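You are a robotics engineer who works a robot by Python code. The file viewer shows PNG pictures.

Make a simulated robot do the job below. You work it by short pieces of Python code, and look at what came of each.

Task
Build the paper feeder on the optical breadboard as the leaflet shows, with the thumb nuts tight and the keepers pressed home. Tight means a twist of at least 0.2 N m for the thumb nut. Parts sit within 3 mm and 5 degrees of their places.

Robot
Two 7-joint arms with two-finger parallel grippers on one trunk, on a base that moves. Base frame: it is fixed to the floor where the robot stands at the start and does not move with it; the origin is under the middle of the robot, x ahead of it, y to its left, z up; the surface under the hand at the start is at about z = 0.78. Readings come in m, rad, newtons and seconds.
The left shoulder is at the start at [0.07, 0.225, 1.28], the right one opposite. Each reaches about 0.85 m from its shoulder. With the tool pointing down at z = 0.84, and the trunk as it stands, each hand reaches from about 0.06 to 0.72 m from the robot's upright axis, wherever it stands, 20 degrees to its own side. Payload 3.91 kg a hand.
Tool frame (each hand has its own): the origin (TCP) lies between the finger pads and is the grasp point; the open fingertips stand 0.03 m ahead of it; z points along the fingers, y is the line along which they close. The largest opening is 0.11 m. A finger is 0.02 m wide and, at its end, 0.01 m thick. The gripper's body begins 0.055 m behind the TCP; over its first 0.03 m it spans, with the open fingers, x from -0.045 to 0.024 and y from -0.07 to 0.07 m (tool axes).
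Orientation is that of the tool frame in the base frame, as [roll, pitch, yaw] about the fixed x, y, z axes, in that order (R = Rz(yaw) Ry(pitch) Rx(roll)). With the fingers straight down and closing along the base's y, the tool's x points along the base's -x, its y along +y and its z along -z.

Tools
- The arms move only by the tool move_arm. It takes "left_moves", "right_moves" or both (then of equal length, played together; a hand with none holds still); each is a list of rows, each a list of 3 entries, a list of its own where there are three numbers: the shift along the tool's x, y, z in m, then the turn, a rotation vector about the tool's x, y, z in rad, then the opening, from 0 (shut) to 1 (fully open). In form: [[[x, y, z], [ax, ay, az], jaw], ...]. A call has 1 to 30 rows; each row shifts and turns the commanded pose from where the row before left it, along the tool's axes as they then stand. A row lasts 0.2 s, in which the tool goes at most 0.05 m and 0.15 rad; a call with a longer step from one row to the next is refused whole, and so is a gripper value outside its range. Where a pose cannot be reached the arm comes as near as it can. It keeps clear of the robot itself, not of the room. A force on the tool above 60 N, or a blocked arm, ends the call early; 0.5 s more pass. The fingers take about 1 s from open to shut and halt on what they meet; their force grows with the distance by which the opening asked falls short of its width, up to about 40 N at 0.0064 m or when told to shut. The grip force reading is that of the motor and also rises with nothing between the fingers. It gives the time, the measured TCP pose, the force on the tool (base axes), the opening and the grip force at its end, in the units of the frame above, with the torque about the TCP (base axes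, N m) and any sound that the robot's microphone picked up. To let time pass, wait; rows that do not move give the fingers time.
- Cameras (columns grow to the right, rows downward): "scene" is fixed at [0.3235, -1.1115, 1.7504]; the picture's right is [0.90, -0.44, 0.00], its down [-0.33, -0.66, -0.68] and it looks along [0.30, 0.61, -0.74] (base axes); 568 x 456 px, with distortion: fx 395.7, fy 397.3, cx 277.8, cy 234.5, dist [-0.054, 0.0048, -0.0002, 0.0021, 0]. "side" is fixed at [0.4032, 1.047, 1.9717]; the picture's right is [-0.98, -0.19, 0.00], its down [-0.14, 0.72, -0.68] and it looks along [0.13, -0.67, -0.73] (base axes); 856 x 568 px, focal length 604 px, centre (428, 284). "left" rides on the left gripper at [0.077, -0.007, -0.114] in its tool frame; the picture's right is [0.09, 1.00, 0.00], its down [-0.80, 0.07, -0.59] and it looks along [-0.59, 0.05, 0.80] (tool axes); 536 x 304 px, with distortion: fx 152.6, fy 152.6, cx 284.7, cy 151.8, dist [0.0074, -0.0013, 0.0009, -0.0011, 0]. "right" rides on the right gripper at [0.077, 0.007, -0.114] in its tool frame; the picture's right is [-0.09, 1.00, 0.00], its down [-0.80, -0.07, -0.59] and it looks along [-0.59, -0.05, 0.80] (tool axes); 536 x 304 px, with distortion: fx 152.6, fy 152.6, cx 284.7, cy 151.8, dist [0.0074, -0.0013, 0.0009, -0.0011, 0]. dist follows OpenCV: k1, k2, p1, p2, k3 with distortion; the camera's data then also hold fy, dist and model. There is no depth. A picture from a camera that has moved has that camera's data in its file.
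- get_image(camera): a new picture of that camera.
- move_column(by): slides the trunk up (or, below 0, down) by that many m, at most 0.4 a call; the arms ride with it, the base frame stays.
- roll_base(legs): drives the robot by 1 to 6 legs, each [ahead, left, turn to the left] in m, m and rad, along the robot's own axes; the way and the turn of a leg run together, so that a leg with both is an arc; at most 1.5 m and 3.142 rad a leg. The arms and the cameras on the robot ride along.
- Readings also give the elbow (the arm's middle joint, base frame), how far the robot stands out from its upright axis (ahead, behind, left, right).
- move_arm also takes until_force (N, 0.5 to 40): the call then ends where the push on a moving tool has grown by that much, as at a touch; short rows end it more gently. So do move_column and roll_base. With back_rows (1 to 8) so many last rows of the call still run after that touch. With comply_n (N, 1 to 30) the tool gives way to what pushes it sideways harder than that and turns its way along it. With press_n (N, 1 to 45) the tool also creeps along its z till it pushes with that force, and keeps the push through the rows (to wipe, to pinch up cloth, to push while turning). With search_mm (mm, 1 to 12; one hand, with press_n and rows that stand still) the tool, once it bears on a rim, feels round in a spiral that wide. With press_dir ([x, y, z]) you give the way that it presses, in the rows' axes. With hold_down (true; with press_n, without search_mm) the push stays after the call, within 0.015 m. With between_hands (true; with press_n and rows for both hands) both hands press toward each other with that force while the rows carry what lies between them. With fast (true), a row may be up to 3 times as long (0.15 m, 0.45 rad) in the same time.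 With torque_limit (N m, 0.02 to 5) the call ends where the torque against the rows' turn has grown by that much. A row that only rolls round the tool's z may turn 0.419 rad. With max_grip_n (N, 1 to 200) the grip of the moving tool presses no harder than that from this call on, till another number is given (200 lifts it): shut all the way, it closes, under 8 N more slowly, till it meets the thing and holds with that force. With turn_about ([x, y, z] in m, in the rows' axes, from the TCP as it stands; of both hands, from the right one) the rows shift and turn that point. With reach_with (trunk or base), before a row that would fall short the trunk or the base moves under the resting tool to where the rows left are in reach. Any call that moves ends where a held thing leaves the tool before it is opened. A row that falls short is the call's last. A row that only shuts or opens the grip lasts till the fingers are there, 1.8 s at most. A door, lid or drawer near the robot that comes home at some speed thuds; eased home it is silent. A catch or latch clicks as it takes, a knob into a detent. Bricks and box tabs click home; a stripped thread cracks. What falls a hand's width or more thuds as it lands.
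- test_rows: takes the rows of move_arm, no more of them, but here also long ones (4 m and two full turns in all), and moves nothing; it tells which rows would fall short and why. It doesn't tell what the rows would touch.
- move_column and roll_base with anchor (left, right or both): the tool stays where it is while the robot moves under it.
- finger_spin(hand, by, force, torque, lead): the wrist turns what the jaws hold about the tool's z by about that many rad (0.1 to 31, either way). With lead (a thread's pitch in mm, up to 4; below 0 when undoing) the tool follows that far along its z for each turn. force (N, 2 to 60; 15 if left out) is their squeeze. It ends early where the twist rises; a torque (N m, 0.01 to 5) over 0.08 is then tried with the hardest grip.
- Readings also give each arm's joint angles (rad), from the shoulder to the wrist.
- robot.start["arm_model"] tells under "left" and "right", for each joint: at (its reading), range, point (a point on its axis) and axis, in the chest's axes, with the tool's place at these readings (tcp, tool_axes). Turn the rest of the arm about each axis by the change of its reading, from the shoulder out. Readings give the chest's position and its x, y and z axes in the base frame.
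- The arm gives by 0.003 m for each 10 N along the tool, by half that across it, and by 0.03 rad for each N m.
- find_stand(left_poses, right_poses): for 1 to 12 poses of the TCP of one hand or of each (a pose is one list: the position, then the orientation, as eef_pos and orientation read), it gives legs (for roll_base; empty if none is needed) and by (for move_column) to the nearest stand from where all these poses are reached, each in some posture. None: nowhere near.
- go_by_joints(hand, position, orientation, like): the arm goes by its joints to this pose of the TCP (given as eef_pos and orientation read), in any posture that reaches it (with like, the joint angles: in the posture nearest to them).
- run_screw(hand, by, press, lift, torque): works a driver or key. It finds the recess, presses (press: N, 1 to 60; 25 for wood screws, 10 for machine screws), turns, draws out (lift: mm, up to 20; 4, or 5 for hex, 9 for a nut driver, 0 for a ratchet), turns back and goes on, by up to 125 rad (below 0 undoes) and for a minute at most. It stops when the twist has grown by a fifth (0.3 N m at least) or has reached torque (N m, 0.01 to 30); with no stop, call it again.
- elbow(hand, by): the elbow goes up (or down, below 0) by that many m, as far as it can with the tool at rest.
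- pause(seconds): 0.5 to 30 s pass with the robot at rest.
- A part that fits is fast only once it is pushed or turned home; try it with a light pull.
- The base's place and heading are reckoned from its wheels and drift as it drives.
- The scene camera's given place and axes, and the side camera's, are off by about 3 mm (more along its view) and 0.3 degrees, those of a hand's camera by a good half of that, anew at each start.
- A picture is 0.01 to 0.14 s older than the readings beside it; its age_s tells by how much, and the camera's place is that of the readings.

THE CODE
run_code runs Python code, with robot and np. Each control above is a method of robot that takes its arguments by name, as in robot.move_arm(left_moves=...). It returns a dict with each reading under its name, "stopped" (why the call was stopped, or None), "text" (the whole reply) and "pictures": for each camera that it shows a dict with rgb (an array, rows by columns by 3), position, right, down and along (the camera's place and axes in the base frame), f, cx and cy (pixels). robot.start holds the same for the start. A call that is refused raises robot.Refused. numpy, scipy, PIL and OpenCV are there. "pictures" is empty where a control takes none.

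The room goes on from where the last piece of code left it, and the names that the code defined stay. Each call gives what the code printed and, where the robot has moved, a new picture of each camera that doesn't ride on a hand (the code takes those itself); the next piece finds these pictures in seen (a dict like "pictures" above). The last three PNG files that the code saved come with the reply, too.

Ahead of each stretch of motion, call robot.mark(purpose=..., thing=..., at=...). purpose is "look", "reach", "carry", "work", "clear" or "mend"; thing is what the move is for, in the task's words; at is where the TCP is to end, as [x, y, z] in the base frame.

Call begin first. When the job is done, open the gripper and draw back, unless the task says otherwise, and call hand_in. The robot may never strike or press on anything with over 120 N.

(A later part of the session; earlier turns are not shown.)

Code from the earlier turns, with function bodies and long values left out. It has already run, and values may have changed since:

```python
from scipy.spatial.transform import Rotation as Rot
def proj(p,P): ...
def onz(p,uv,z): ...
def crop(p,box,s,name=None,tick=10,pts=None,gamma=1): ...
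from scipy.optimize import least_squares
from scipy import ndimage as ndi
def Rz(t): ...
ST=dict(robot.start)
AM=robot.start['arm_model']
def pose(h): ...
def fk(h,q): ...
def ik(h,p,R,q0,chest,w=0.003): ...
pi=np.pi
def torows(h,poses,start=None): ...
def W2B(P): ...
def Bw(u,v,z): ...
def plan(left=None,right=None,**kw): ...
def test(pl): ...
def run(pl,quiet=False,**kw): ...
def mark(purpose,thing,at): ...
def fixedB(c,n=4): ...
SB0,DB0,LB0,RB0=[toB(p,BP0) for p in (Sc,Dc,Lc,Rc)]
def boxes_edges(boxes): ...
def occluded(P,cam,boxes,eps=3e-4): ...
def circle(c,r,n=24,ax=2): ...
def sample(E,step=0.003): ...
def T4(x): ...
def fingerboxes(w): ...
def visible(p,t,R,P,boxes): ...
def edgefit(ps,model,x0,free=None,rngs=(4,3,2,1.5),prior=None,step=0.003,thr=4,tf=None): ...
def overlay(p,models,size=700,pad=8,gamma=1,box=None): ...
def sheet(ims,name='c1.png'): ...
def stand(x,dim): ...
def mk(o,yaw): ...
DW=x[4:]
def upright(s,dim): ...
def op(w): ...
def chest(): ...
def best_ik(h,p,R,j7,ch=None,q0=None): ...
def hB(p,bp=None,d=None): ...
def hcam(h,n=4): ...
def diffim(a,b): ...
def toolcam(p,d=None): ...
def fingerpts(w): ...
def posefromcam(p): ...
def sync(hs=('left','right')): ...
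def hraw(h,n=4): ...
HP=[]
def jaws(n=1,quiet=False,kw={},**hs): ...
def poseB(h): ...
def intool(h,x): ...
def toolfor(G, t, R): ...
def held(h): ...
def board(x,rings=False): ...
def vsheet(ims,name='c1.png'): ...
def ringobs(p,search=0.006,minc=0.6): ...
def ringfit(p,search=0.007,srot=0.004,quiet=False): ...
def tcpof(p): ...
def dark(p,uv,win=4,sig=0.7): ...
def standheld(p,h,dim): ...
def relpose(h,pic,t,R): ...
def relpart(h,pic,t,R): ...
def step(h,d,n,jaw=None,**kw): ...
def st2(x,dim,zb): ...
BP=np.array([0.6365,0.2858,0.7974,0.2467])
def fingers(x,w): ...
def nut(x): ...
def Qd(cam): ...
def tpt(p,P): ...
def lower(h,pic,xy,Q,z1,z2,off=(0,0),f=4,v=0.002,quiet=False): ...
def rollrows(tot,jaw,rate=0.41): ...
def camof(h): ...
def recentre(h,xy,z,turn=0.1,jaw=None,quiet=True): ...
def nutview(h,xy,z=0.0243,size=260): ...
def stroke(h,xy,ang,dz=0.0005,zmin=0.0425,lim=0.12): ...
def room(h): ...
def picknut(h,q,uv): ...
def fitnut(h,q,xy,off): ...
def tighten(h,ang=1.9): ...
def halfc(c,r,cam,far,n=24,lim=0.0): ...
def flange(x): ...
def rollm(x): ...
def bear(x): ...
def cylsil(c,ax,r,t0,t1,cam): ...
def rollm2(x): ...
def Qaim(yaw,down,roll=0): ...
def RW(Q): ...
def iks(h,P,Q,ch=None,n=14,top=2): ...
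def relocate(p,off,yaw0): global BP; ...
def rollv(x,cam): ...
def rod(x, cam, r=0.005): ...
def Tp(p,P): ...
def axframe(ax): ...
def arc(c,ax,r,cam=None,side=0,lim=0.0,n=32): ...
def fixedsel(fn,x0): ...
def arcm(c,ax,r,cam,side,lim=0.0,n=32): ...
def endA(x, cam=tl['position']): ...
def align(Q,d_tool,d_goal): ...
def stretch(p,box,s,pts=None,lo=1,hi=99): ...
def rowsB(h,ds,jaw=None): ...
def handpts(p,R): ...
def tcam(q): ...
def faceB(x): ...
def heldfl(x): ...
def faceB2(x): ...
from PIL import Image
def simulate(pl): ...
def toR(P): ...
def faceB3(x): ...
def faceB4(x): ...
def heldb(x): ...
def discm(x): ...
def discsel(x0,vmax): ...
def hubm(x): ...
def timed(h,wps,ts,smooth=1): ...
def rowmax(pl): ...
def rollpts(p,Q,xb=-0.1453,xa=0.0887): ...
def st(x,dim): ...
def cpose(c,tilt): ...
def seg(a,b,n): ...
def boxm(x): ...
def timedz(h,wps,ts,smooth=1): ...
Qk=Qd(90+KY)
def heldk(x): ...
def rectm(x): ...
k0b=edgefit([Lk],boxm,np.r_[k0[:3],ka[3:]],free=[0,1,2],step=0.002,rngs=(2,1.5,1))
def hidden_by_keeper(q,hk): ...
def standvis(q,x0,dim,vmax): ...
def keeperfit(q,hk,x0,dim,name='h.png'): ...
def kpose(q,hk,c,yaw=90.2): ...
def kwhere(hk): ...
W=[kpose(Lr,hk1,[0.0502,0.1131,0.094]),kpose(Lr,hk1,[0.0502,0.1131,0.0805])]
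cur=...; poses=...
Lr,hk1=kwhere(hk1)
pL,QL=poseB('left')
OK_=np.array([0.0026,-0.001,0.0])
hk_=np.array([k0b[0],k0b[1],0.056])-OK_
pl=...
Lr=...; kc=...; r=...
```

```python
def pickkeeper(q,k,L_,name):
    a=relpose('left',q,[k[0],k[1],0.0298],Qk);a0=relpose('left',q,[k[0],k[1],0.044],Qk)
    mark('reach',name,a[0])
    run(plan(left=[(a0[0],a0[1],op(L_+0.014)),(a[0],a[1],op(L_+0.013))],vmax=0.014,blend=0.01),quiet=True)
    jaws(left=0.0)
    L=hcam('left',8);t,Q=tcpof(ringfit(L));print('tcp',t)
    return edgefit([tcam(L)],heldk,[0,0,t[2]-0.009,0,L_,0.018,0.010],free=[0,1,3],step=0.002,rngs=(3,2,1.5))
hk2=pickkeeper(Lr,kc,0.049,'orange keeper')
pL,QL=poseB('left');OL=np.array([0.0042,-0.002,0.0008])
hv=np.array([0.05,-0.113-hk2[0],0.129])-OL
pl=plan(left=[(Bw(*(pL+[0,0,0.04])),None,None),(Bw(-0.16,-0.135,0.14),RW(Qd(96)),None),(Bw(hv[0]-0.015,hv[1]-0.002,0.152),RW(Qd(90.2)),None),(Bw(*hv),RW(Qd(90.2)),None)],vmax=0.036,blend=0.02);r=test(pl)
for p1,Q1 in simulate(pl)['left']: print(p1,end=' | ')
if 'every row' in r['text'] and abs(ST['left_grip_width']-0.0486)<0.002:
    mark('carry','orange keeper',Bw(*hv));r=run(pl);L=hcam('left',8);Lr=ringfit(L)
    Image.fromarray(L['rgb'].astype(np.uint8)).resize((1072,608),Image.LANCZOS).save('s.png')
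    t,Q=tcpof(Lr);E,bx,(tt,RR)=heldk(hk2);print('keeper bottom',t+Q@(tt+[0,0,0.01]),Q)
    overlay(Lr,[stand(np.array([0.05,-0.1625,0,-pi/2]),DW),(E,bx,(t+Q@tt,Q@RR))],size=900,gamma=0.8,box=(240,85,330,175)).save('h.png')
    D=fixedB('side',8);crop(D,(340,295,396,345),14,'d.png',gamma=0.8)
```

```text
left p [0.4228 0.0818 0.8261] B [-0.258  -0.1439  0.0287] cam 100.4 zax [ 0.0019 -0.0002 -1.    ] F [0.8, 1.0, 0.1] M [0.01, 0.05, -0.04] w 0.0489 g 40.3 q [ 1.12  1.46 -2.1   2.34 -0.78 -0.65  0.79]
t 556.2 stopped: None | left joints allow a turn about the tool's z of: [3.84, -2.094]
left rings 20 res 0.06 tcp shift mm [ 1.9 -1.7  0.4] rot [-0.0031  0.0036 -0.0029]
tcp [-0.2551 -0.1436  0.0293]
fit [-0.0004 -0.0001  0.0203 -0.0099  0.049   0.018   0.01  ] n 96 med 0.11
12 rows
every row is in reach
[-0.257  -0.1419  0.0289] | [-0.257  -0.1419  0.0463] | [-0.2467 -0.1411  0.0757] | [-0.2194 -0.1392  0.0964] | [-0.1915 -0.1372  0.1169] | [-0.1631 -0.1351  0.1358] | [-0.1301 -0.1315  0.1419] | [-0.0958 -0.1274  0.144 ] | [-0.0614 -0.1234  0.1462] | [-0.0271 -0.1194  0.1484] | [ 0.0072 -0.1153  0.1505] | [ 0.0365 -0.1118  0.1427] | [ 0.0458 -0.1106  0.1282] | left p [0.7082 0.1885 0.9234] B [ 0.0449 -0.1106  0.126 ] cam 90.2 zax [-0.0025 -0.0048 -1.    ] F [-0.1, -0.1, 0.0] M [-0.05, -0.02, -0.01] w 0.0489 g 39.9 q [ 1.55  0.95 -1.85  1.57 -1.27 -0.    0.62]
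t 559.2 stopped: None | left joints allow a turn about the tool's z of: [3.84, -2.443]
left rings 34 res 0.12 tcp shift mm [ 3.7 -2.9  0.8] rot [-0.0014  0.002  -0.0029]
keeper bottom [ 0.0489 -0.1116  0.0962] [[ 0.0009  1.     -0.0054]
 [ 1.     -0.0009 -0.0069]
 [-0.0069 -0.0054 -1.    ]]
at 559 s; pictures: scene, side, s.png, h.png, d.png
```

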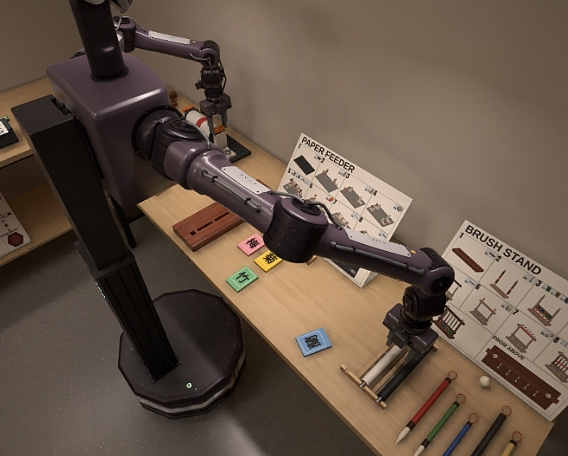

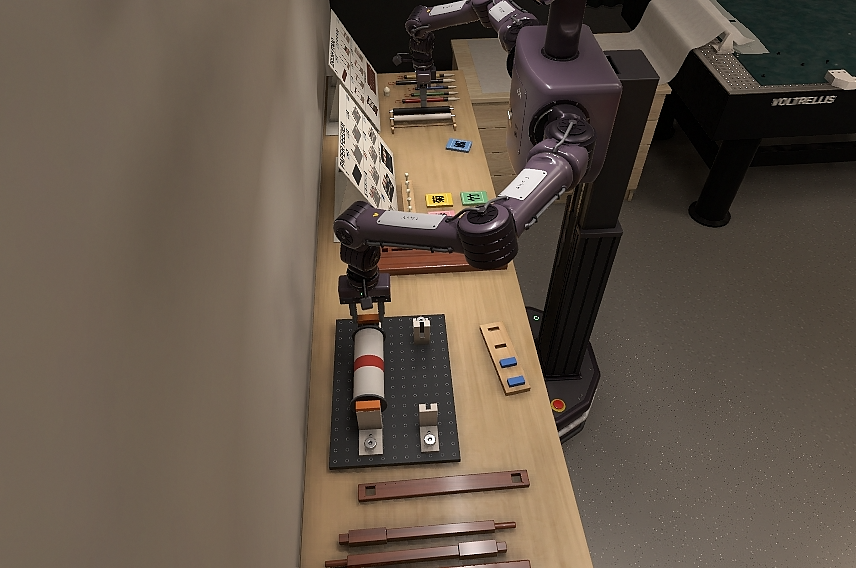

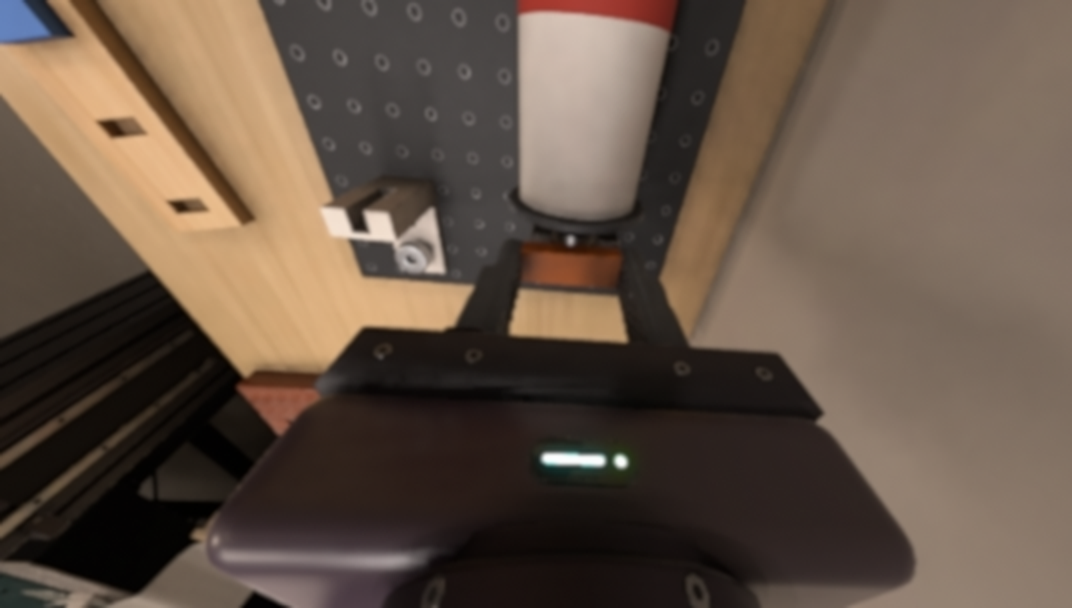

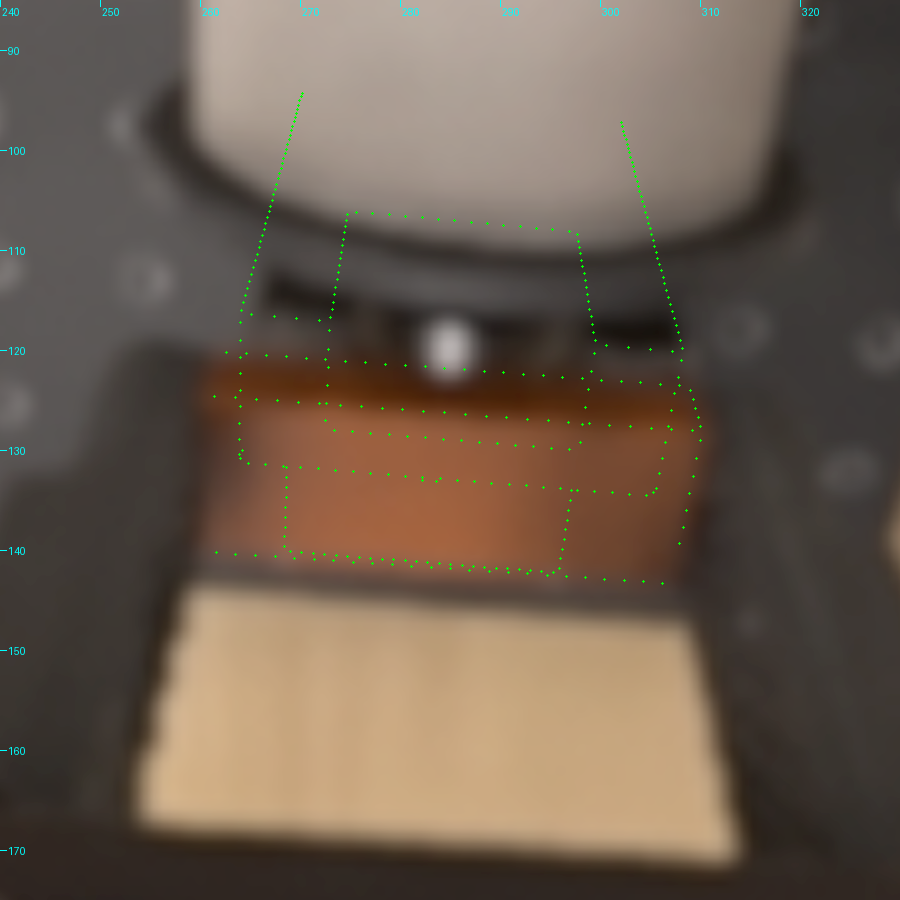

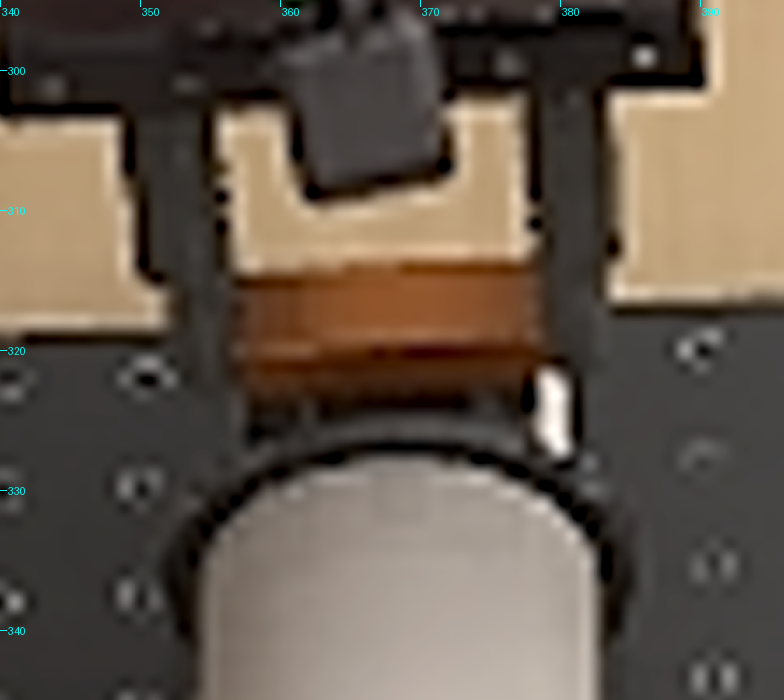

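```python
W=[kpose(Lr,hk2,[0.0501,-0.1133,0.0935]),kpose(Lr,hk2,[0.0501,-0.1133,0.077])]
mark('work','orange keeper',kpose(Lr,hk2,[0.0501,-0.1133,0.083])[0])
poses=[];cur=pose('left')
for w,n in zip(W,(2,11)): poses+=seg(cur,w,n);cur=w
r=run({'left_moves':torows('left',poses)},until_force=12)
Lr,hk2=kwhere(hk2);stretch(Lr,(240,80,330,150),10).save('h.png')
```

```text
left p [0.7107 0.1858 0.92  ] B [ 0.0466 -0.1138  0.1226] cam 90.2 zax [ 0.0018  0.0036 -1.    ] F [1.1, 0.7, -0.3] M [0.01, -0.04, 0.02] w 0.0489 g 40.1 q [ 1.54  0.94 -1.85  1.57 -1.26 -0.02  0.63]
t 561.4 stopped: stopped in row 8 (left hand): the force on the tool changed by as much as was asked; the commanded pose now lies on the row's line, as far along as the tool got | left joints allow a turn about the tool's z of: [3.84, -2.443] stopped in row 8 (left hand): the force on the tool changed by as much as was asked; the commanded pose now lies on the row's line, as far along as the tool got
fit [-0.0006  0.      0.0203 -0.0134  0.049   0.018   0.01  ] n 93 med 0.15
keeper bottom [ 0.0507 -0.1145  0.0914]
at 561 s; pictures: scene, side, h.png
```

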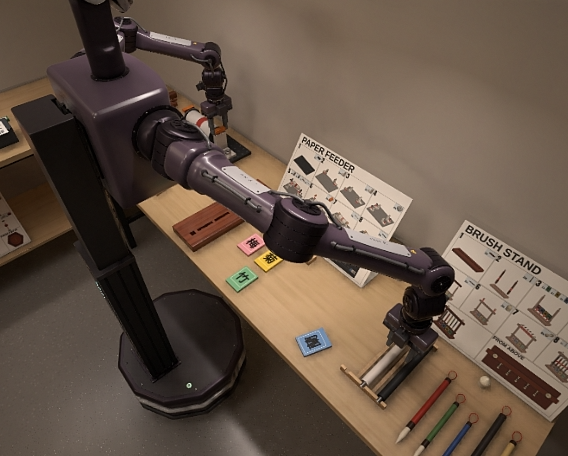

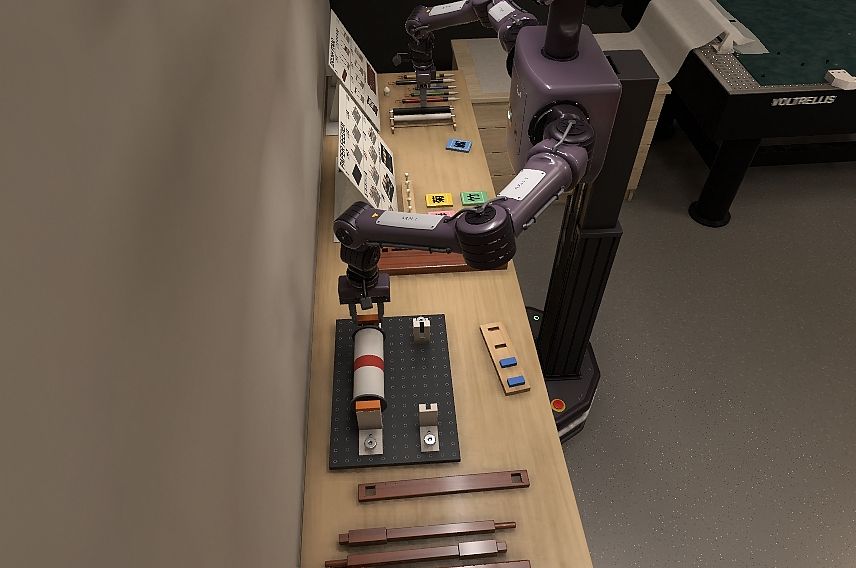

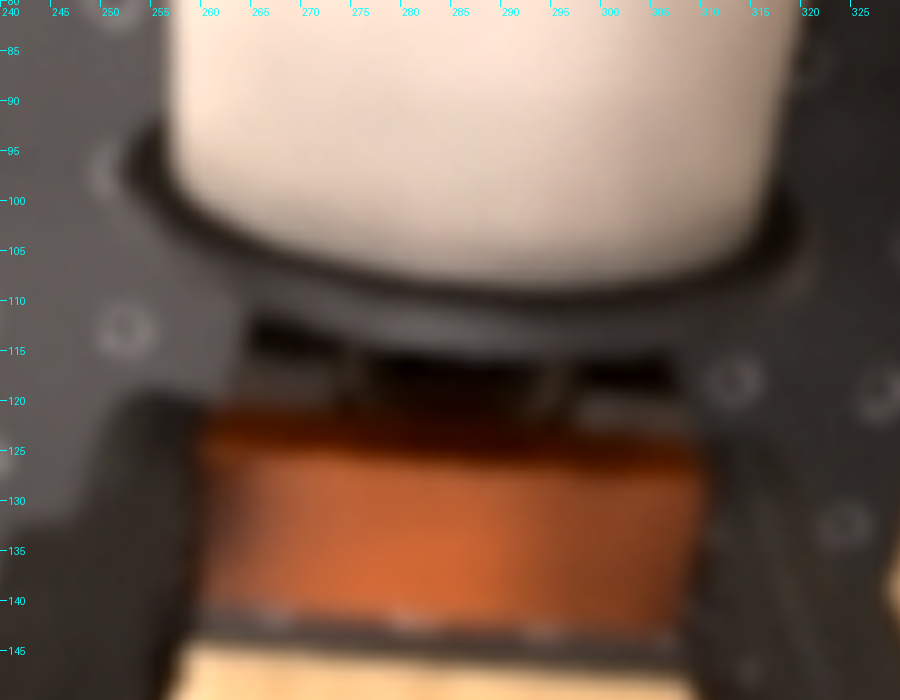

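```python
mark('work','orange keeper',kpose(Lr,hk2,[0.0501,-0.1130,0.083])[0])
ds=[[-0.0005,0.0016,0.0002]]+[[0,0,-0.0012]]*4+[[0,0,-0.0015]]*6
r=run({'left_moves':rowsB('left',ds)},until_force=12)
Lr,hk2=kwhere(hk2);stretch(Lr,(240,80,330,150),10).save('h.png')
```

```text
left p [0.7105 0.1876 0.9121] B [ 0.0469 -0.112   0.1147] cam 90.2 zax [-0.0002  0.0031 -1.    ] F [2.3, -0.3, 1.3] M [0.04, 0.05, 0.01] w 0.0489 g 40.0 q [ 1.52  0.93 -1.85  1.56 -1.25 -0.03  0.62]
t 564.3 stopped: stopped in row 11 (left hand): the force on the tool changed by as much as was asked; the commanded pose now lies on the row's line, as far along as the tool got | left joints allow a turn about the tool's z of: [3.84, -2.443] heard: snap stopped in row 11 (left hand): the force on the tool changed by as much as was asked; the commanded pose now lies on the row's line, as far along as the tool got
fit [-0.0004  0.      0.0203 -0.008   0.049   0.018   0.01  ] n 89 med 0.14
keeper bottom [ 0.0506 -0.1137  0.0844]
at 564 s; pictures: scene, side, h.png
```

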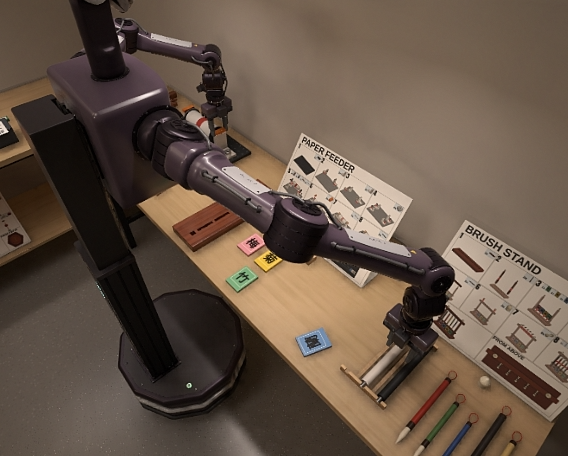

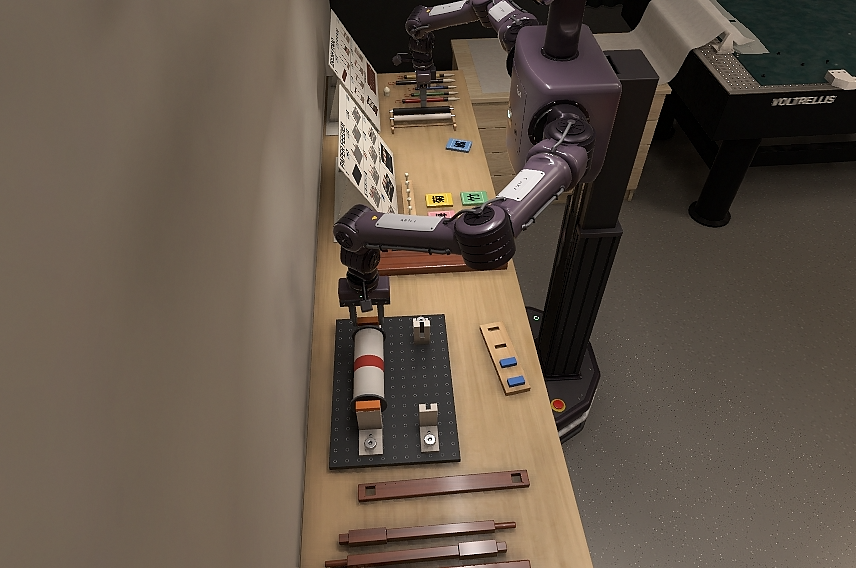

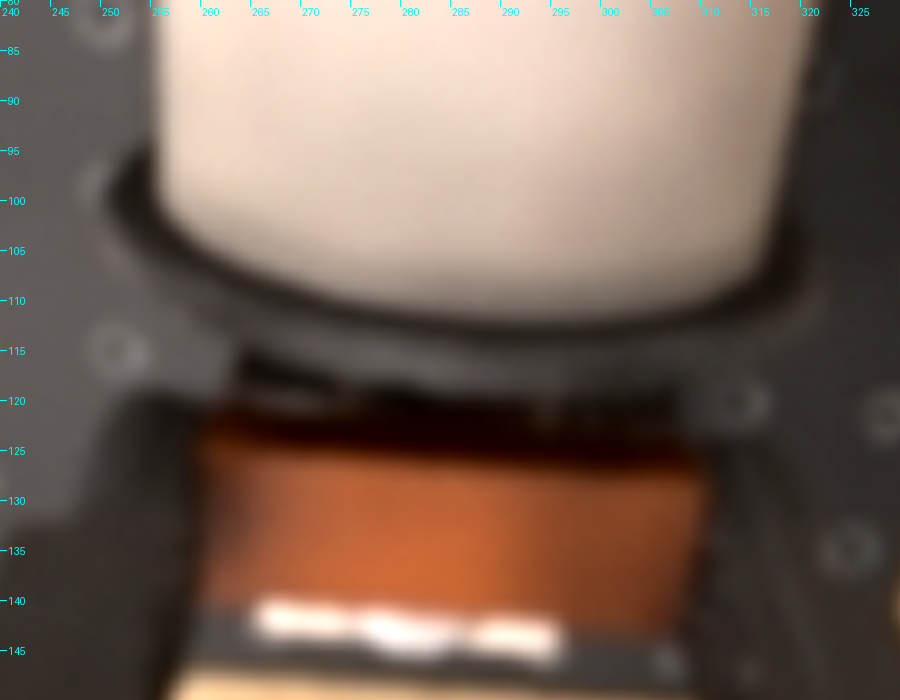

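```python
r=run({'left_moves':[[[0,0,-0.0007],[0,0,0],0.0]]*6},until_force=4.5)
Lr,hk2=kwhere(hk2)
print({k:v for k,v in ST.items() if 'chest' in k or 'trunk' in k or 'robot' in k or 'stands' in k})
def P6(P,Q): return [float(v) for v in np.r_[Bw(*P),Rot.from_matrix(RW(Q)).as_euler('xyz')]]
for cp in (90,-90):
    r=robot.find_stand(right_poses=[P6([-0.137,-1.125,0.02],Qd(0)),P6([-0.137,-1.176,0.02],Qd(0)),P6([-0.075,0,0.055],Qd(cp)),P6([-0.075,0,0.12],Qd(cp))]);print(cp,r['text'][:400])
```

```text
left p [0.7104 0.1876 0.9121] B [ 0.0468 -0.112   0.1147] cam 90.2 zax [-0.0002  0.0031 -1.    ] F [3.1, -0.7, -0.3] M [0.07, 0.03, 0.0] w 0.0489 g 40.0 q [ 1.52  0.93 -1.85  1.56 -1.25 -0.03  0.62]
t 565.5 stopped: stopped in row 4 (left hand): the force on the tool changed by as much as was asked; the commanded pose now lies on the row's line, as far along as the tool got | left joints allow a turn about the tool's z of: [3.84, -2.443] stopped in row 4 (left hand): the force on the tool changed by as much as was asked; the commanded pose now lies on the row's line, as far along as the tool got
fit [-0.0004  0.      0.0203 -0.0075  0.049   0.018   0.01  ] n 87 med 0.16
keeper bottom [ 0.0505 -0.1137  0.0844]
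{'trunk travel left (down, up)': [-0.777, 0.163], 'robot x, y, heading': [0.3085, -0.2337, 0.256], 'stands out': [0.553, 0.265, 0.526, 0.77], 'chest position': [0.313, -0.2351, 1.2823], 'chest axes': [[0.9681, 0.2504, -0.0041], [-0.2504, 0.9682, 0.0016], [0.0044, -0.0005, 1.0]]}
90 legs: None
by: None
-90 legs: None
by: None
at 566 s; pictures: scene, side
```

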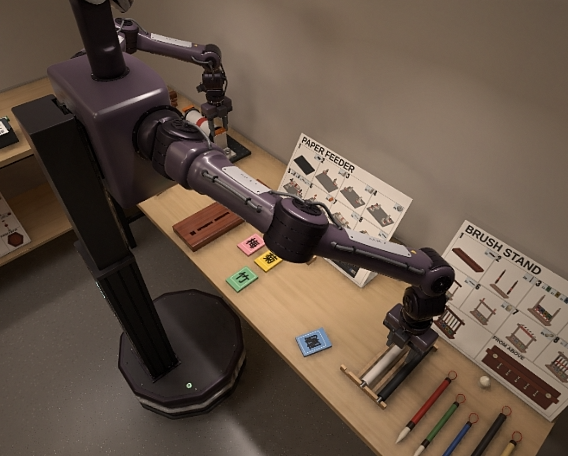

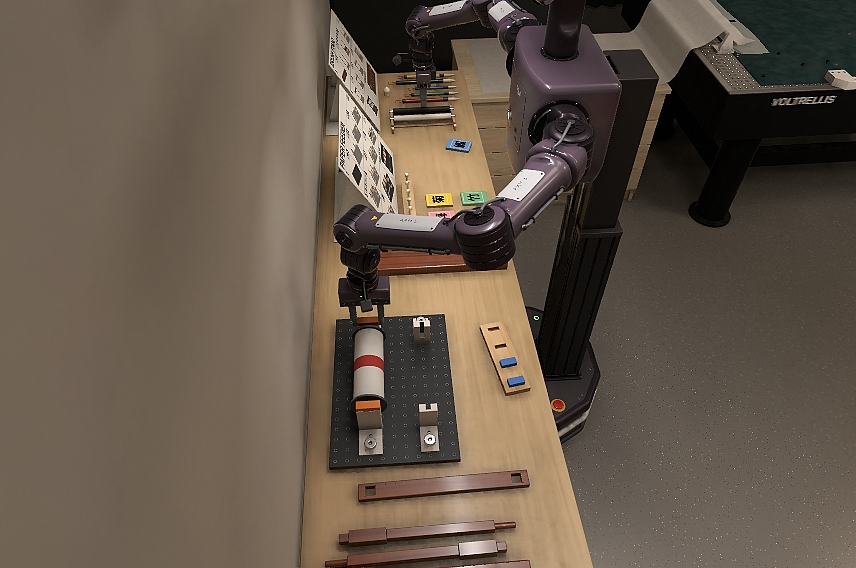

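```python
def chestat(u,v,hd,dz=0):
    c=Bw(u,v,0);return np.array([c[0]+0.0045*np.cos(BP[3]+hd),c[1]+0.0045*np.sin(BP[3]+hd),1.2823+dz]),Rz(BP[3]+hd)
def quick(h,P,Q,ch,seeds):
    rg=np.array(AM[h]['range']);out=[]
    for s in seeds:
        q,e=ik(h,Bw(*P),RW(Q),np.array(s),ch);out.append((e>1.5e-3,-np.minimum(q-rg[:,0],rg[:,1]-q).min(),e,q))
    out.sort(key=lambda o:o[:3]);return round(out[0][2]*1000,1),round(-out[0][1],2),np.round(out[0][3],2)
print(W2B([0.3085,-0.2337,0]))
import time;t0=time.time()
for v,hd in ((-0.425,0),(-0.425,25),(-0.425,35),(-0.425,45),(-0.5,35),(-0.5,45),(-0.56,42),(-0.56,52)):
    for dz in (0,-0.08):
        ch=chestat(-0.45,v,np.radians(hd),dz)
        a=quick('right',[-0.137,-1.176,0.02],Qd(0),ch,[[1.04,1.46,-1.55,0.88,-1.13,0.27,-2.09],[1.0,2.0,-1.7,0.6,-1.0,0.3,-2.0]])
        b=quick('right',[-0.075,0,0.09],Qd(90),ch,[[1.28,-0.12,-1.8,1.25,-1.29,-0.21,-1.15],[1.0,0.1,-1.6,0.8,-1.0,0.1,-1.2]])
        print(v,hd,dz,'black',a,'place',b)
```

```text
[-0.4463 -0.4217 -0.7974]
-0.425 0 0 black (np.float64(0.4), np.float64(0.3), array([ 1.  ,  1.09, -2.14,  0.33, -0.72,  0.81, -1.86])) place (np.float64(140.9), np.float64(0.0), array([ 0.68, -0.4 , -1.26,  1.02, -0.71, -0.91, -2.61]))
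-0.425 0 -0.08 black (np.float64(0.2), np.float64(0.3), array([ 1.25,  1.25, -1.88,  0.46, -1.17,  0.49, -2.25])) place (np.float64(143.2), np.float64(0.0), array([ 1.17, -0.4 , -1.47,  1.07, -1.02, -0.41, -1.93]))
-0.425 25 0 black (np.float64(0.6), np.float64(0.06), array([-0.34,  1.17, -1.01,  0.09, -0.39,  1.06, -1.69])) place (np.float64(51.7), np.float64(0.0), array([ 0.92, -0.4 , -0.84,  0.62, -1.06, -1.05, -2.36]))
-0.425 25 -0.08 black (np.float64(1.1), np.float64(0.0), array([ 1.27,  1.81, -2.57,  0.71, -0.46,  0.87, -1.71])) place (np.float64(49.3), np.float64(0.0), array([ 1.45, -0.4 , -1.61,  0.69, -1.3 , -0.08, -1.63]))
-0.425 35 0 black (np.float64(37.6), np.float64(0.0), array([ 2.1 ,  2.14, -2.57,  0.29, -0.97,  0.36, -2.52])) place (np.float64(8.6), np.float64(0.0), array([ 0.94, -0.4 , -0.47,  0.49, -0.92, -1.36, -2.6 ]))
-0.425 35 -0.08 black (np.float64(18.3), np.float64(0.0), array([ 1.68,  2.07, -2.57,  0.49, -0.9 ,  0.7 , -2.23])) place (np.float64(14.0), np.float64(0.0), array([ 1.64, -0.4 , -2.08,  0.66, -1.21,  0.45, -1.39]))
-0.425 45 0 black (np.float64(33.3), np.float64(0.09), array([-1.02,  0.87, -0.44,  0.12, -0.01,  1.  , -1.42])) place (np.float64(0.2), np.float64(0.18), array([ 1.41, -0.22, -1.91,  0.59, -1.27,  0.16, -1.5 ]))
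-0.425 45 -0.08 black (np.float64(35.1), np.float64(0.0), array([ 1.72,  2.26, -2.57,  0.38, -0.88,  0.69, -2.31])) place (np.float64(0.1), np.float64(0.04), array([ 1.54, -0.14, -1.76,  0.74, -1.42,  0.12, -1.46]))
-0.5 35 0 black (np.float64(0.4), np.float64(0.27), array([-0.88,  1.35, -1.45,  0.7 ,  0.88,  0.47, -0.49])) place (np.float64(56.5), np.float64(0.0), array([ 0.94, -0.4 , -0.6 ,  0.51, -0.75, -1.17, -2.68]))
-0.5 35 -0.08 black (np.float64(0.0), np.float64(0.31), array([ 1.46,  2.25, -2.22,  0.95, -0.98,  0.46, -2.14])) place (np.float64(59.6), np.float64(0.0), array([ 1.63, -0.4 , -2.09,  0.65, -1.01,  0.42, -1.31]))
-0.5 45 0 black (np.float64(0.5), np.float64(0.0), array([-1.15,  0.96, -0.89,  0.36,  0.76,  0.77, -0.63])) place (np.float64(8.8), np.float64(0.0), array([ 1.07, -0.4 , -0.32,  0.26, -0.43, -1.32, -3.  ]))
-0.5 45 -0.08 black (np.float64(0.1), np.float64(0.22), array([ 1.61,  2.35, -2.33,  0.63, -1.06,  0.55, -2.34])) place (np.float64(2.6), np.float64(0.0), array([ 1.21, -0.4 , -0.22,  0.26, -0.75, -1.46, -2.73]))
-0.56 42 0 black (np.float64(0.4), np.float64(0.46), array([-0.64,  1.38, -1.93,  0.96,  1.01,  0.18, -0.44])) place (np.float64(65.5), np.float64(0.0), array([ 1.02, -0.4 , -0.46,  0.37, -0.52, -1.15, -2.88]))
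-0.56 42 -0.08 black (np.float64(0.1), np.float64(0.05), array([ 1.42,  2.52, -2.16,  1.21, -0.96,  0.34, -2.07])) place (np.float64(69.2), np.float64(0.0), array([ 1.69, -0.4 , -2.48,  0.62, -0.63,  0.73, -0.94]))
-0.56 52 0 black (np.float64(0.1), np.float64(0.01), array([ 1.76,  2.56, -2.37,  0.71, -0.96,  0.38, -2.32])) place (np.float64(27.7), np.float64(0.0), array([ 1.17, -0.35, -0.29,  0.12, -0.37, -1.2 , -3.  ]))
-0.56 52 -0.08 black (np.float64(0.2), np.float64(0.0), array([ 1.35,  2.57, -2.43,  1.07, -0.72,  0.57, -1.97])) place (np.float64(32.5), np.float64(0.0), array([ 1.57, -0.4 , -2.57,  0.35, -0.91,  0.86, -1.11]))
at 566 s; pictures: none, as the robot has not moved
```

```python
def elbowB(h,q,ch):
    o=fk(h,q);return o
for v,hd in ((-0.07,0),(-0.12,8),(-0.18,20),(-0.22,25),(-0.30,35)):
    ch=chestat(-0.446,v,np.radians(hd))
    print('---',v,hd)
    for z in (0.052,0.16):
        b=quick('right',[-0.075,0,z],Qd(90),ch,[[1.28,-0.12,-1.8,1.25,-1.29,-0.21,-1.75]]);o=fk('right',b[2])
        print(' place',z,b,'pts',np.round(W2B(ch[0]+np.array(o[2][3])@ch[1].T),3))
    for P_ in ([-0.275,-0.036,0.03],[-0.285,0.018,0.03],[-0.075,0.114,0.11],[-0.075,-0.114,0.11]):
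        print(' left',P_,quick('left',P_,Qd(100),ch,[[1.12,1.46,-2.1,2.34,-0.78,-0.65,0.79],[1.2,0.3,-1.9,1.8,-1.0,-0.4,1.8]]))
```

```text
--- -0.07 0
 place 0.052 (np.float64(0.0), np.float64(0.17), array([ 1.27, -0.  , -1.81,  1.44, -1.3 , -0.26, -1.7 ])) pts [-0.091 -0.276  0.393]
 place 0.16 (np.float64(0.0), np.float64(0.0), array([ 1.48,  0.03, -1.68,  1.62, -1.47, -0.1 , -1.55])) pts [-0.078 -0.285  0.457]
 left [-0.275, -0.036, 0.03] (np.float64(0.1), np.float64(0.2), array([ 1.17,  0.18, -2.08,  2.11, -1.27, -0.63,  2.11]))
 left [-0.285, 0.018, 0.03] (np.float64(0.0), np.float64(0.27), array([ 1.18,  0.37, -2.15,  2.24, -1.2 , -0.72,  2.01]))
 left [-0.075, 0.114, 0.11] (np.float64(0.1), np.float64(0.22), array([ 1.5 ,  0.86, -1.9 ,  2.05, -1.25, -0.21,  1.35]))
 left [-0.075, -0.114, 0.11] (np.float64(0.0), np.float64(0.13), array([ 1.44,  0.09, -1.8 ,  1.65, -1.34, -0.15,  1.73]))
--- -0.12 8
 place 0.052 (np.float64(0.0), np.float64(0.16), array([ 1.27,  0.  , -1.79,  1.4 , -1.3 , -0.26, -1.61])) pts [-0.066 -0.274  0.394]
 place 0.16 (np.float64(0.0), np.float64(0.0), array([ 1.48,  0.03, -1.67,  1.59, -1.47, -0.09, -1.45])) pts [-0.051 -0.281  0.457]
 left [-0.275, -0.036, 0.03] (np.float64(0.0), np.float64(0.26), array([ 1.21,  0.28, -2.11,  2.16, -1.21, -0.63,  1.89]))
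 left [-0.285, 0.018, 0.03] (np.float64(0.0), np.float64(0.25), array([ 1.25,  0.5 , -2.2 ,  2.26, -1.1 , -0.7 ,  1.72]))
 left [-0.075, 0.114, 0.11] (np.float64(0.1), np.float64(0.23), array([ 1.53,  0.8 , -1.92,  1.95, -1.23, -0.16,  1.17]))
 left [-0.075, -0.114, 0.11] (np.float64(0.0), np.float64(0.14), array([ 1.45,  0.08, -1.82,  1.66, -1.32, -0.13,  1.6 ]))
--- -0.18 20
 place 0.052 (np.float64(0.0), np.float64(0.16), array([ 1.26,  0.07, -1.76,  1.38, -1.31, -0.26, -1.49])) pts [-0.035 -0.272  0.391]
 place 0.16 (np.float64(0.0), np.float64(0.0), array([ 1.48,  0.11, -1.67,  1.57, -1.47, -0.09, -1.33])) pts [-0.018 -0.278  0.457]
 left [-0.275, -0.036, 0.03] (np.float64(0.0), np.float64(0.34), array([ 1.29,  0.37, -2.14,  2.15, -1.13, -0.58,  1.56]))
 left [-0.285, 0.018, 0.03] (np.float64(0.1), np.float64(0.29), array([ 1.33,  0.6 , -2.21,  2.23, -1.03, -0.6 ,  1.35]))
 left [-0.075, 0.114, 0.11] (np.float64(0.1), np.float64(0.27), array([ 1.57,  0.62, -1.95,  1.75, -1.2 , -0.06,  0.94]))
 left [-0.075, -0.114, 0.11] (np.float64(0.1), np.float64(0.17), array([ 1.47,  0.02, -1.84,  1.59, -1.3 , -0.1 ,  1.4 ]))
--- -0.22 25
 place 0.052 (np.float64(0.0), np.float64(0.16), array([ 1.26,  0.06, -1.74,  1.3 , -1.31, -0.25, -1.47])) pts [-0.03  -0.273  0.391]
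 place 0.16 (np.float64(0.0), np.float64(0.0), array([ 1.48,  0.1 , -1.66,  1.49, -1.47, -0.08, -1.31])) pts [-0.013 -0.278  0.458]
 left [-0.275, -0.036, 0.03] (np.float64(0.1), np.float64(0.36), array([ 1.33,  0.45, -2.15,  2.15, -1.08, -0.54,  1.36]))
 left [-0.285, 0.018, 0.03] (np.float64(0.1), np.float64(0.33), array([ 1.17,  0.78, -1.97,  2.18, -1.14, -0.61,  1.06]))
 left [-0.075, 0.114, 0.11] (np.float64(0.1), np.float64(0.29), array([ 1.59,  0.56, -1.98,  1.63, -1.18, -0.  ,  0.81]))
 left [-0.075, -0.114, 0.11] (np.float64(0.1), np.float64(0.18), array([ 1.49,  0.02, -1.86,  1.58, -1.28, -0.08,  1.29]))
--- -0.3 35
 place 0.052 (np.float64(0.0), np.float64(0.16), array([ 1.26,  0.03, -1.71,  1.11, -1.3 , -0.2 , -1.45])) pts [-0.032 -0.272  0.392]
 place 0.16 (np.float64(0.0), np.float64(0.0), array([ 1.47,  0.08, -1.65,  1.31, -1.47, -0.07, -1.3 ])) pts [-0.013 -0.277  0.455]
 left [-0.275, -0.036, 0.03] (np.float64(0.1), np.float64(0.4), array([ 1.42,  0.55, -2.17,  2.06, -1.01, -0.41,  0.99]))
 left [-0.285, 0.018, 0.03] (np.float64(0.1), np.float64(0.37), array([ 1.46,  0.73, -2.2 ,  2.05, -0.96, -0.38,  0.8 ]))
 left [-0.075, 0.114, 0.11] (np.float64(0.1), np.float64(0.37), array([ 1.65,  0.35, -2.1 ,  1.33, -1.1 ,  0.19,  0.57]))
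 left [-0.075, -0.114, 0.11] (np.float64(0.1), np.float64(0.23), array([ 1.53,  0.  , -1.9 ,  1.48, -1.24, -0.01,  1.05]))
at 566 s; pictures: none, as the robot has not moved
```

```python
R_=hcam('right',8);S=fixedB('scene',8);P139=hB(HP[139])
stretch(R_,(170,0,350,175),5).save('h.png')
stretch(P139,(380,0,510,110),7).save('s.png')
print(tcpof(R_)[0])
crop(S,(330,305,450,415),8,'d.png')
```

```text
[-0.1381 -1.1354  0.0837]
at 566 s; pictures: h.png, s.png, d.png
```

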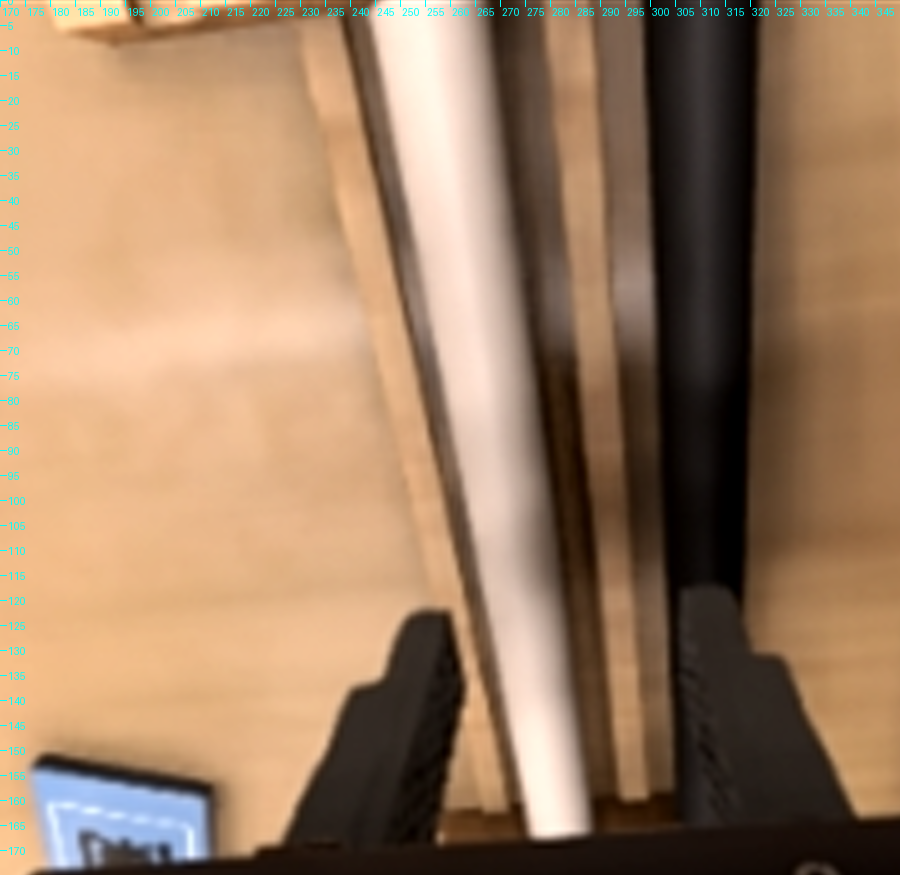

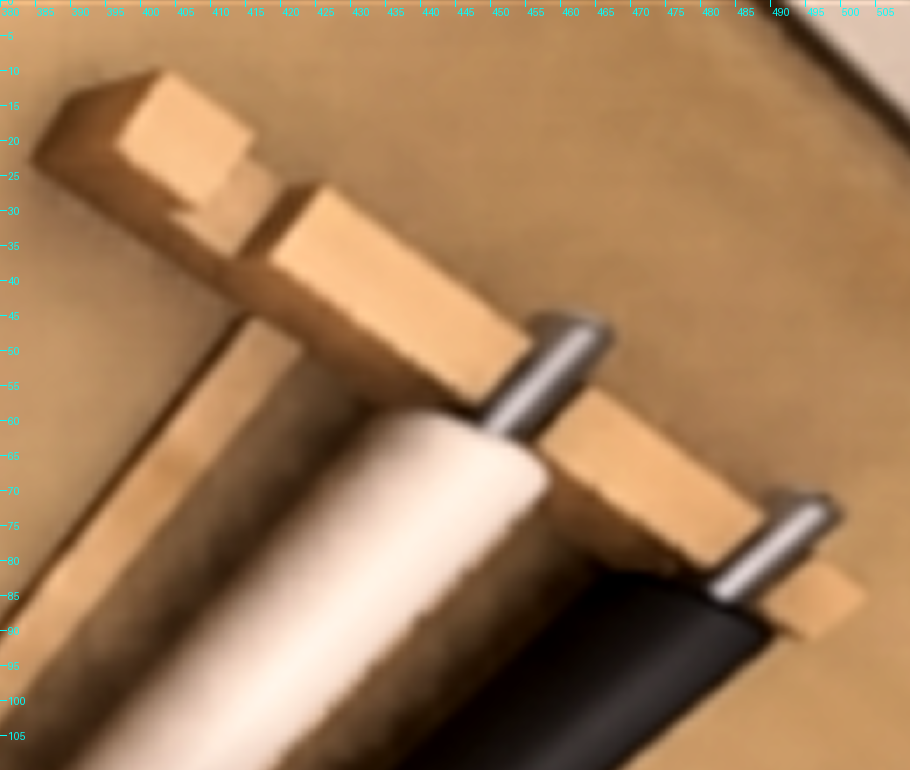

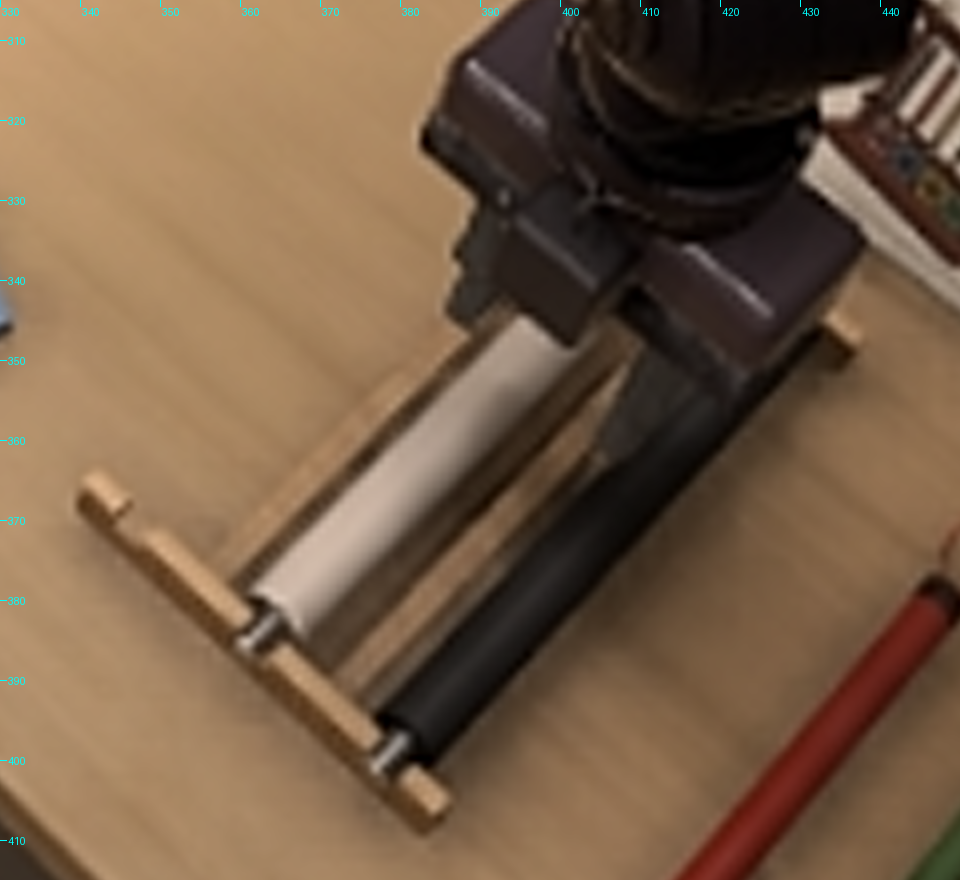

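```python
def fitmulti(pics,fn,x0,free=None,rngs=(3,2,1.5,1),step=0.003,thr=4,prior=None):
    """fn(x,pic)-> list of edges (camera dependent)"""
    x=np.array(x0,float);free=list(range(len(x))) if free is None else list(free);x00=x.copy()
    for rng in rngs:
        obs=[]
        for p in pics:
            E=fn(x,p);cnt=[max(1,int(np.linalg.norm(b_-a_)/step)) for a_,b_ in E]
            def samp(E,cnt=cnt): return np.concatenate([a_+((np.arange(n)+.5)/n)[:,None]*(b_-a_) for (a_,b_),n in zip(E,cnt)])
            P=samp(E);T=np.concatenate([np.tile((b_-a_)/np.linalg.norm(b_-a_),(n,1)) for (a_,b_),n in zip(E,cnt)])
            uv=proj(p,P);d=proj(p,P+1e-4*T)-uv;d/=np.linalg.norm(d,axis=1)[:,None]+1e-12;nn=np.c_[-d[:,1],d[:,0]];H,W=p['rgb'].shape[:2]
            v=np.isfinite(uv[:,0])&(uv[:,0]>2)&(uv[:,0]<W-3)&(uv[:,1]>2)&(uv[:,1]<H-3)
            if 'mask' in p: v&=p['mask'](np.nan_to_num(uv))
            idx=np.where(v)[0]
            if not len(idx): continue
            sm_=[ndi.spline_filter(ndi.gaussian_filter(p['rgb'][...,c].astype(float),0.5)) for c in range(3)]
            s=np.arange(-rng-.25,rng+.26,0.125);q=uv[idx,None]+s[None,:,None]*nn[idx,None]
            pr=np.stack([ndi.map_coordinates(g,[q[...,1],q[...,0]],prefilter=False) for g in sm_],-1)
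            g=np.linalg.norm(pr[:,4:]-pr[:,:-4],axis=2)/0.5/1.7;sm=s[2:-2]
            loc=np.zeros_like(g,bool);loc[:,1:-1]=(g[:,1:-1]>=g[:,:-2])&(g[:,1:-1]>g[:,2:])
            sc=np.where(loc,np.minimum(g,25)*np.exp(-(sm/rng)**2*1.5),0);k=sc.argmax(1);gm=g[np.arange(len(k)),k];ok=(gm>thr)&(sc.max(1)>0)
            obs.append((p,samp,idx[ok],(uv[idx]+sm[k][:,None]*nn[idx])[ok],nn[idx][ok],np.sqrt(np.minimum(gm[ok],20)/20)))
        def f(y):
            xx=x.copy();xx[free]=y;o=[((proj(p,sp(fn(xx,p))[i])-m)*n_).sum(1)*w for p,sp,i,m,n_,w in obs]
            if prior is not None: o.append(((xx-x00)/np.array(prior))[free]*0.3)
            return np.concatenate(o)
        r=least_squares(f,x[free],loss='cauchy',f_scale=0.3,x_scale=1e-3);x[free]=r.x
    print('fit',x,'n',len(r.fun),'med',round(float(np.median(abs(r.fun))),2));return x
def rollerE(x,p):  # centre xyz, yaw, pitch, R, half body, r axle, half axle
    c=np.array(x[:3]);ax=np.array([np.cos(x[3])*np.cos(x[4]),np.sin(x[3])*np.cos(x[4]),np.sin(x[4])]);cm=p['position']
    E=cylsil(c,ax,x[5],-x[6]+0.002,x[6]-0.002,cm)+cylsil(c,ax,x[7],x[6]+0.004,x[8]-0.001,cm)+cylsil(c,ax,x[7],-x[8]+0.001,-x[6]-0.004,cm)
    d=cm-c;d=d-ax*(d@ax);d/=np.linalg.norm(d);n=np.cross(ax,d)
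    for t,r in ((x[6],x[5]),(-x[6],x[5]),(x[8],x[7]),(-x[8],x[7])):
        P=[c+ax*t+r*(np.cos(a)*d+np.sin(a)*n) for a in np.linspace(-1.0,1.0,5)];E+=[(P[i],P[i+1]) for i in range(4)]
    return E
def ov(p,Es,**k): return overlay(p,[(E,[],(np.zeros(3),np.eye(3))) for E in Es],**k)
R_['mask']=lambda uv:(uv[:,1]<115)|((uv[:,0]>268)&(uv[:,0]<302)&(uv[:,1]<163));P139['mask']=lambda uv:uv[:,1]<158
for px in ((463,47),(496.5,72.5)): print(onz(P139,np.array(px,float),0.001))
xw=fitmulti([R_,P139],rollerE,[-0.137,-1.124,0.001,0.03,0,0.012,0.096,0.004,0.118],free=[0,1,2,3,5,6,7],rngs=(5,3,2,1.5,1))
xk=fitmulti([R_,P139],rollerE,[-0.135,-1.174,0.001,0.03,0,0.012,0.096,0.004,0.118],free=[0,1,2,3,5,6,7],rngs=(5,3,2,1.5,1))
ov(R_,[rollerE(xw,R_),rollerE(xk,R_)],box=(200,0,350,175),size=900).save('h.png');ov(P139,[rollerE(xw,P139),rollerE(xk,P139)],box=(380,30,510,140),size=900).save('s.png')
ov(SB0,[rollerE(xw,SB0),rollerE(xk,SB0)],size=900).save('d.png')
```

```text
[-0.0194 -1.1189  0.001 ]
[-0.0182 -1.1699  0.001 ]
fit [-0.1373 -1.121   0.0017  0.0201  0.      0.0103  0.0977  0.0034  0.118 ] n 201 med 0.13
code64:3: RuntimeWarning: invalid value encountered in sqrt
  c=np.asarray(c,float);ax=np.asarray(ax,float);d=cam-c;d=d-ax*(d@ax);L=np.linalg.norm(d);d/=L;n=np.cross(ax,d);s=r/L;k=np.sqrt(1-s*s)
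fit [-0.1366 -1.1712 -0.0001  0.0206  0.      0.0108  0.1009  0.0059  0.118 ] n 145 med 0.09
at 566 s; pictures: h.png, s.png, d.png
```

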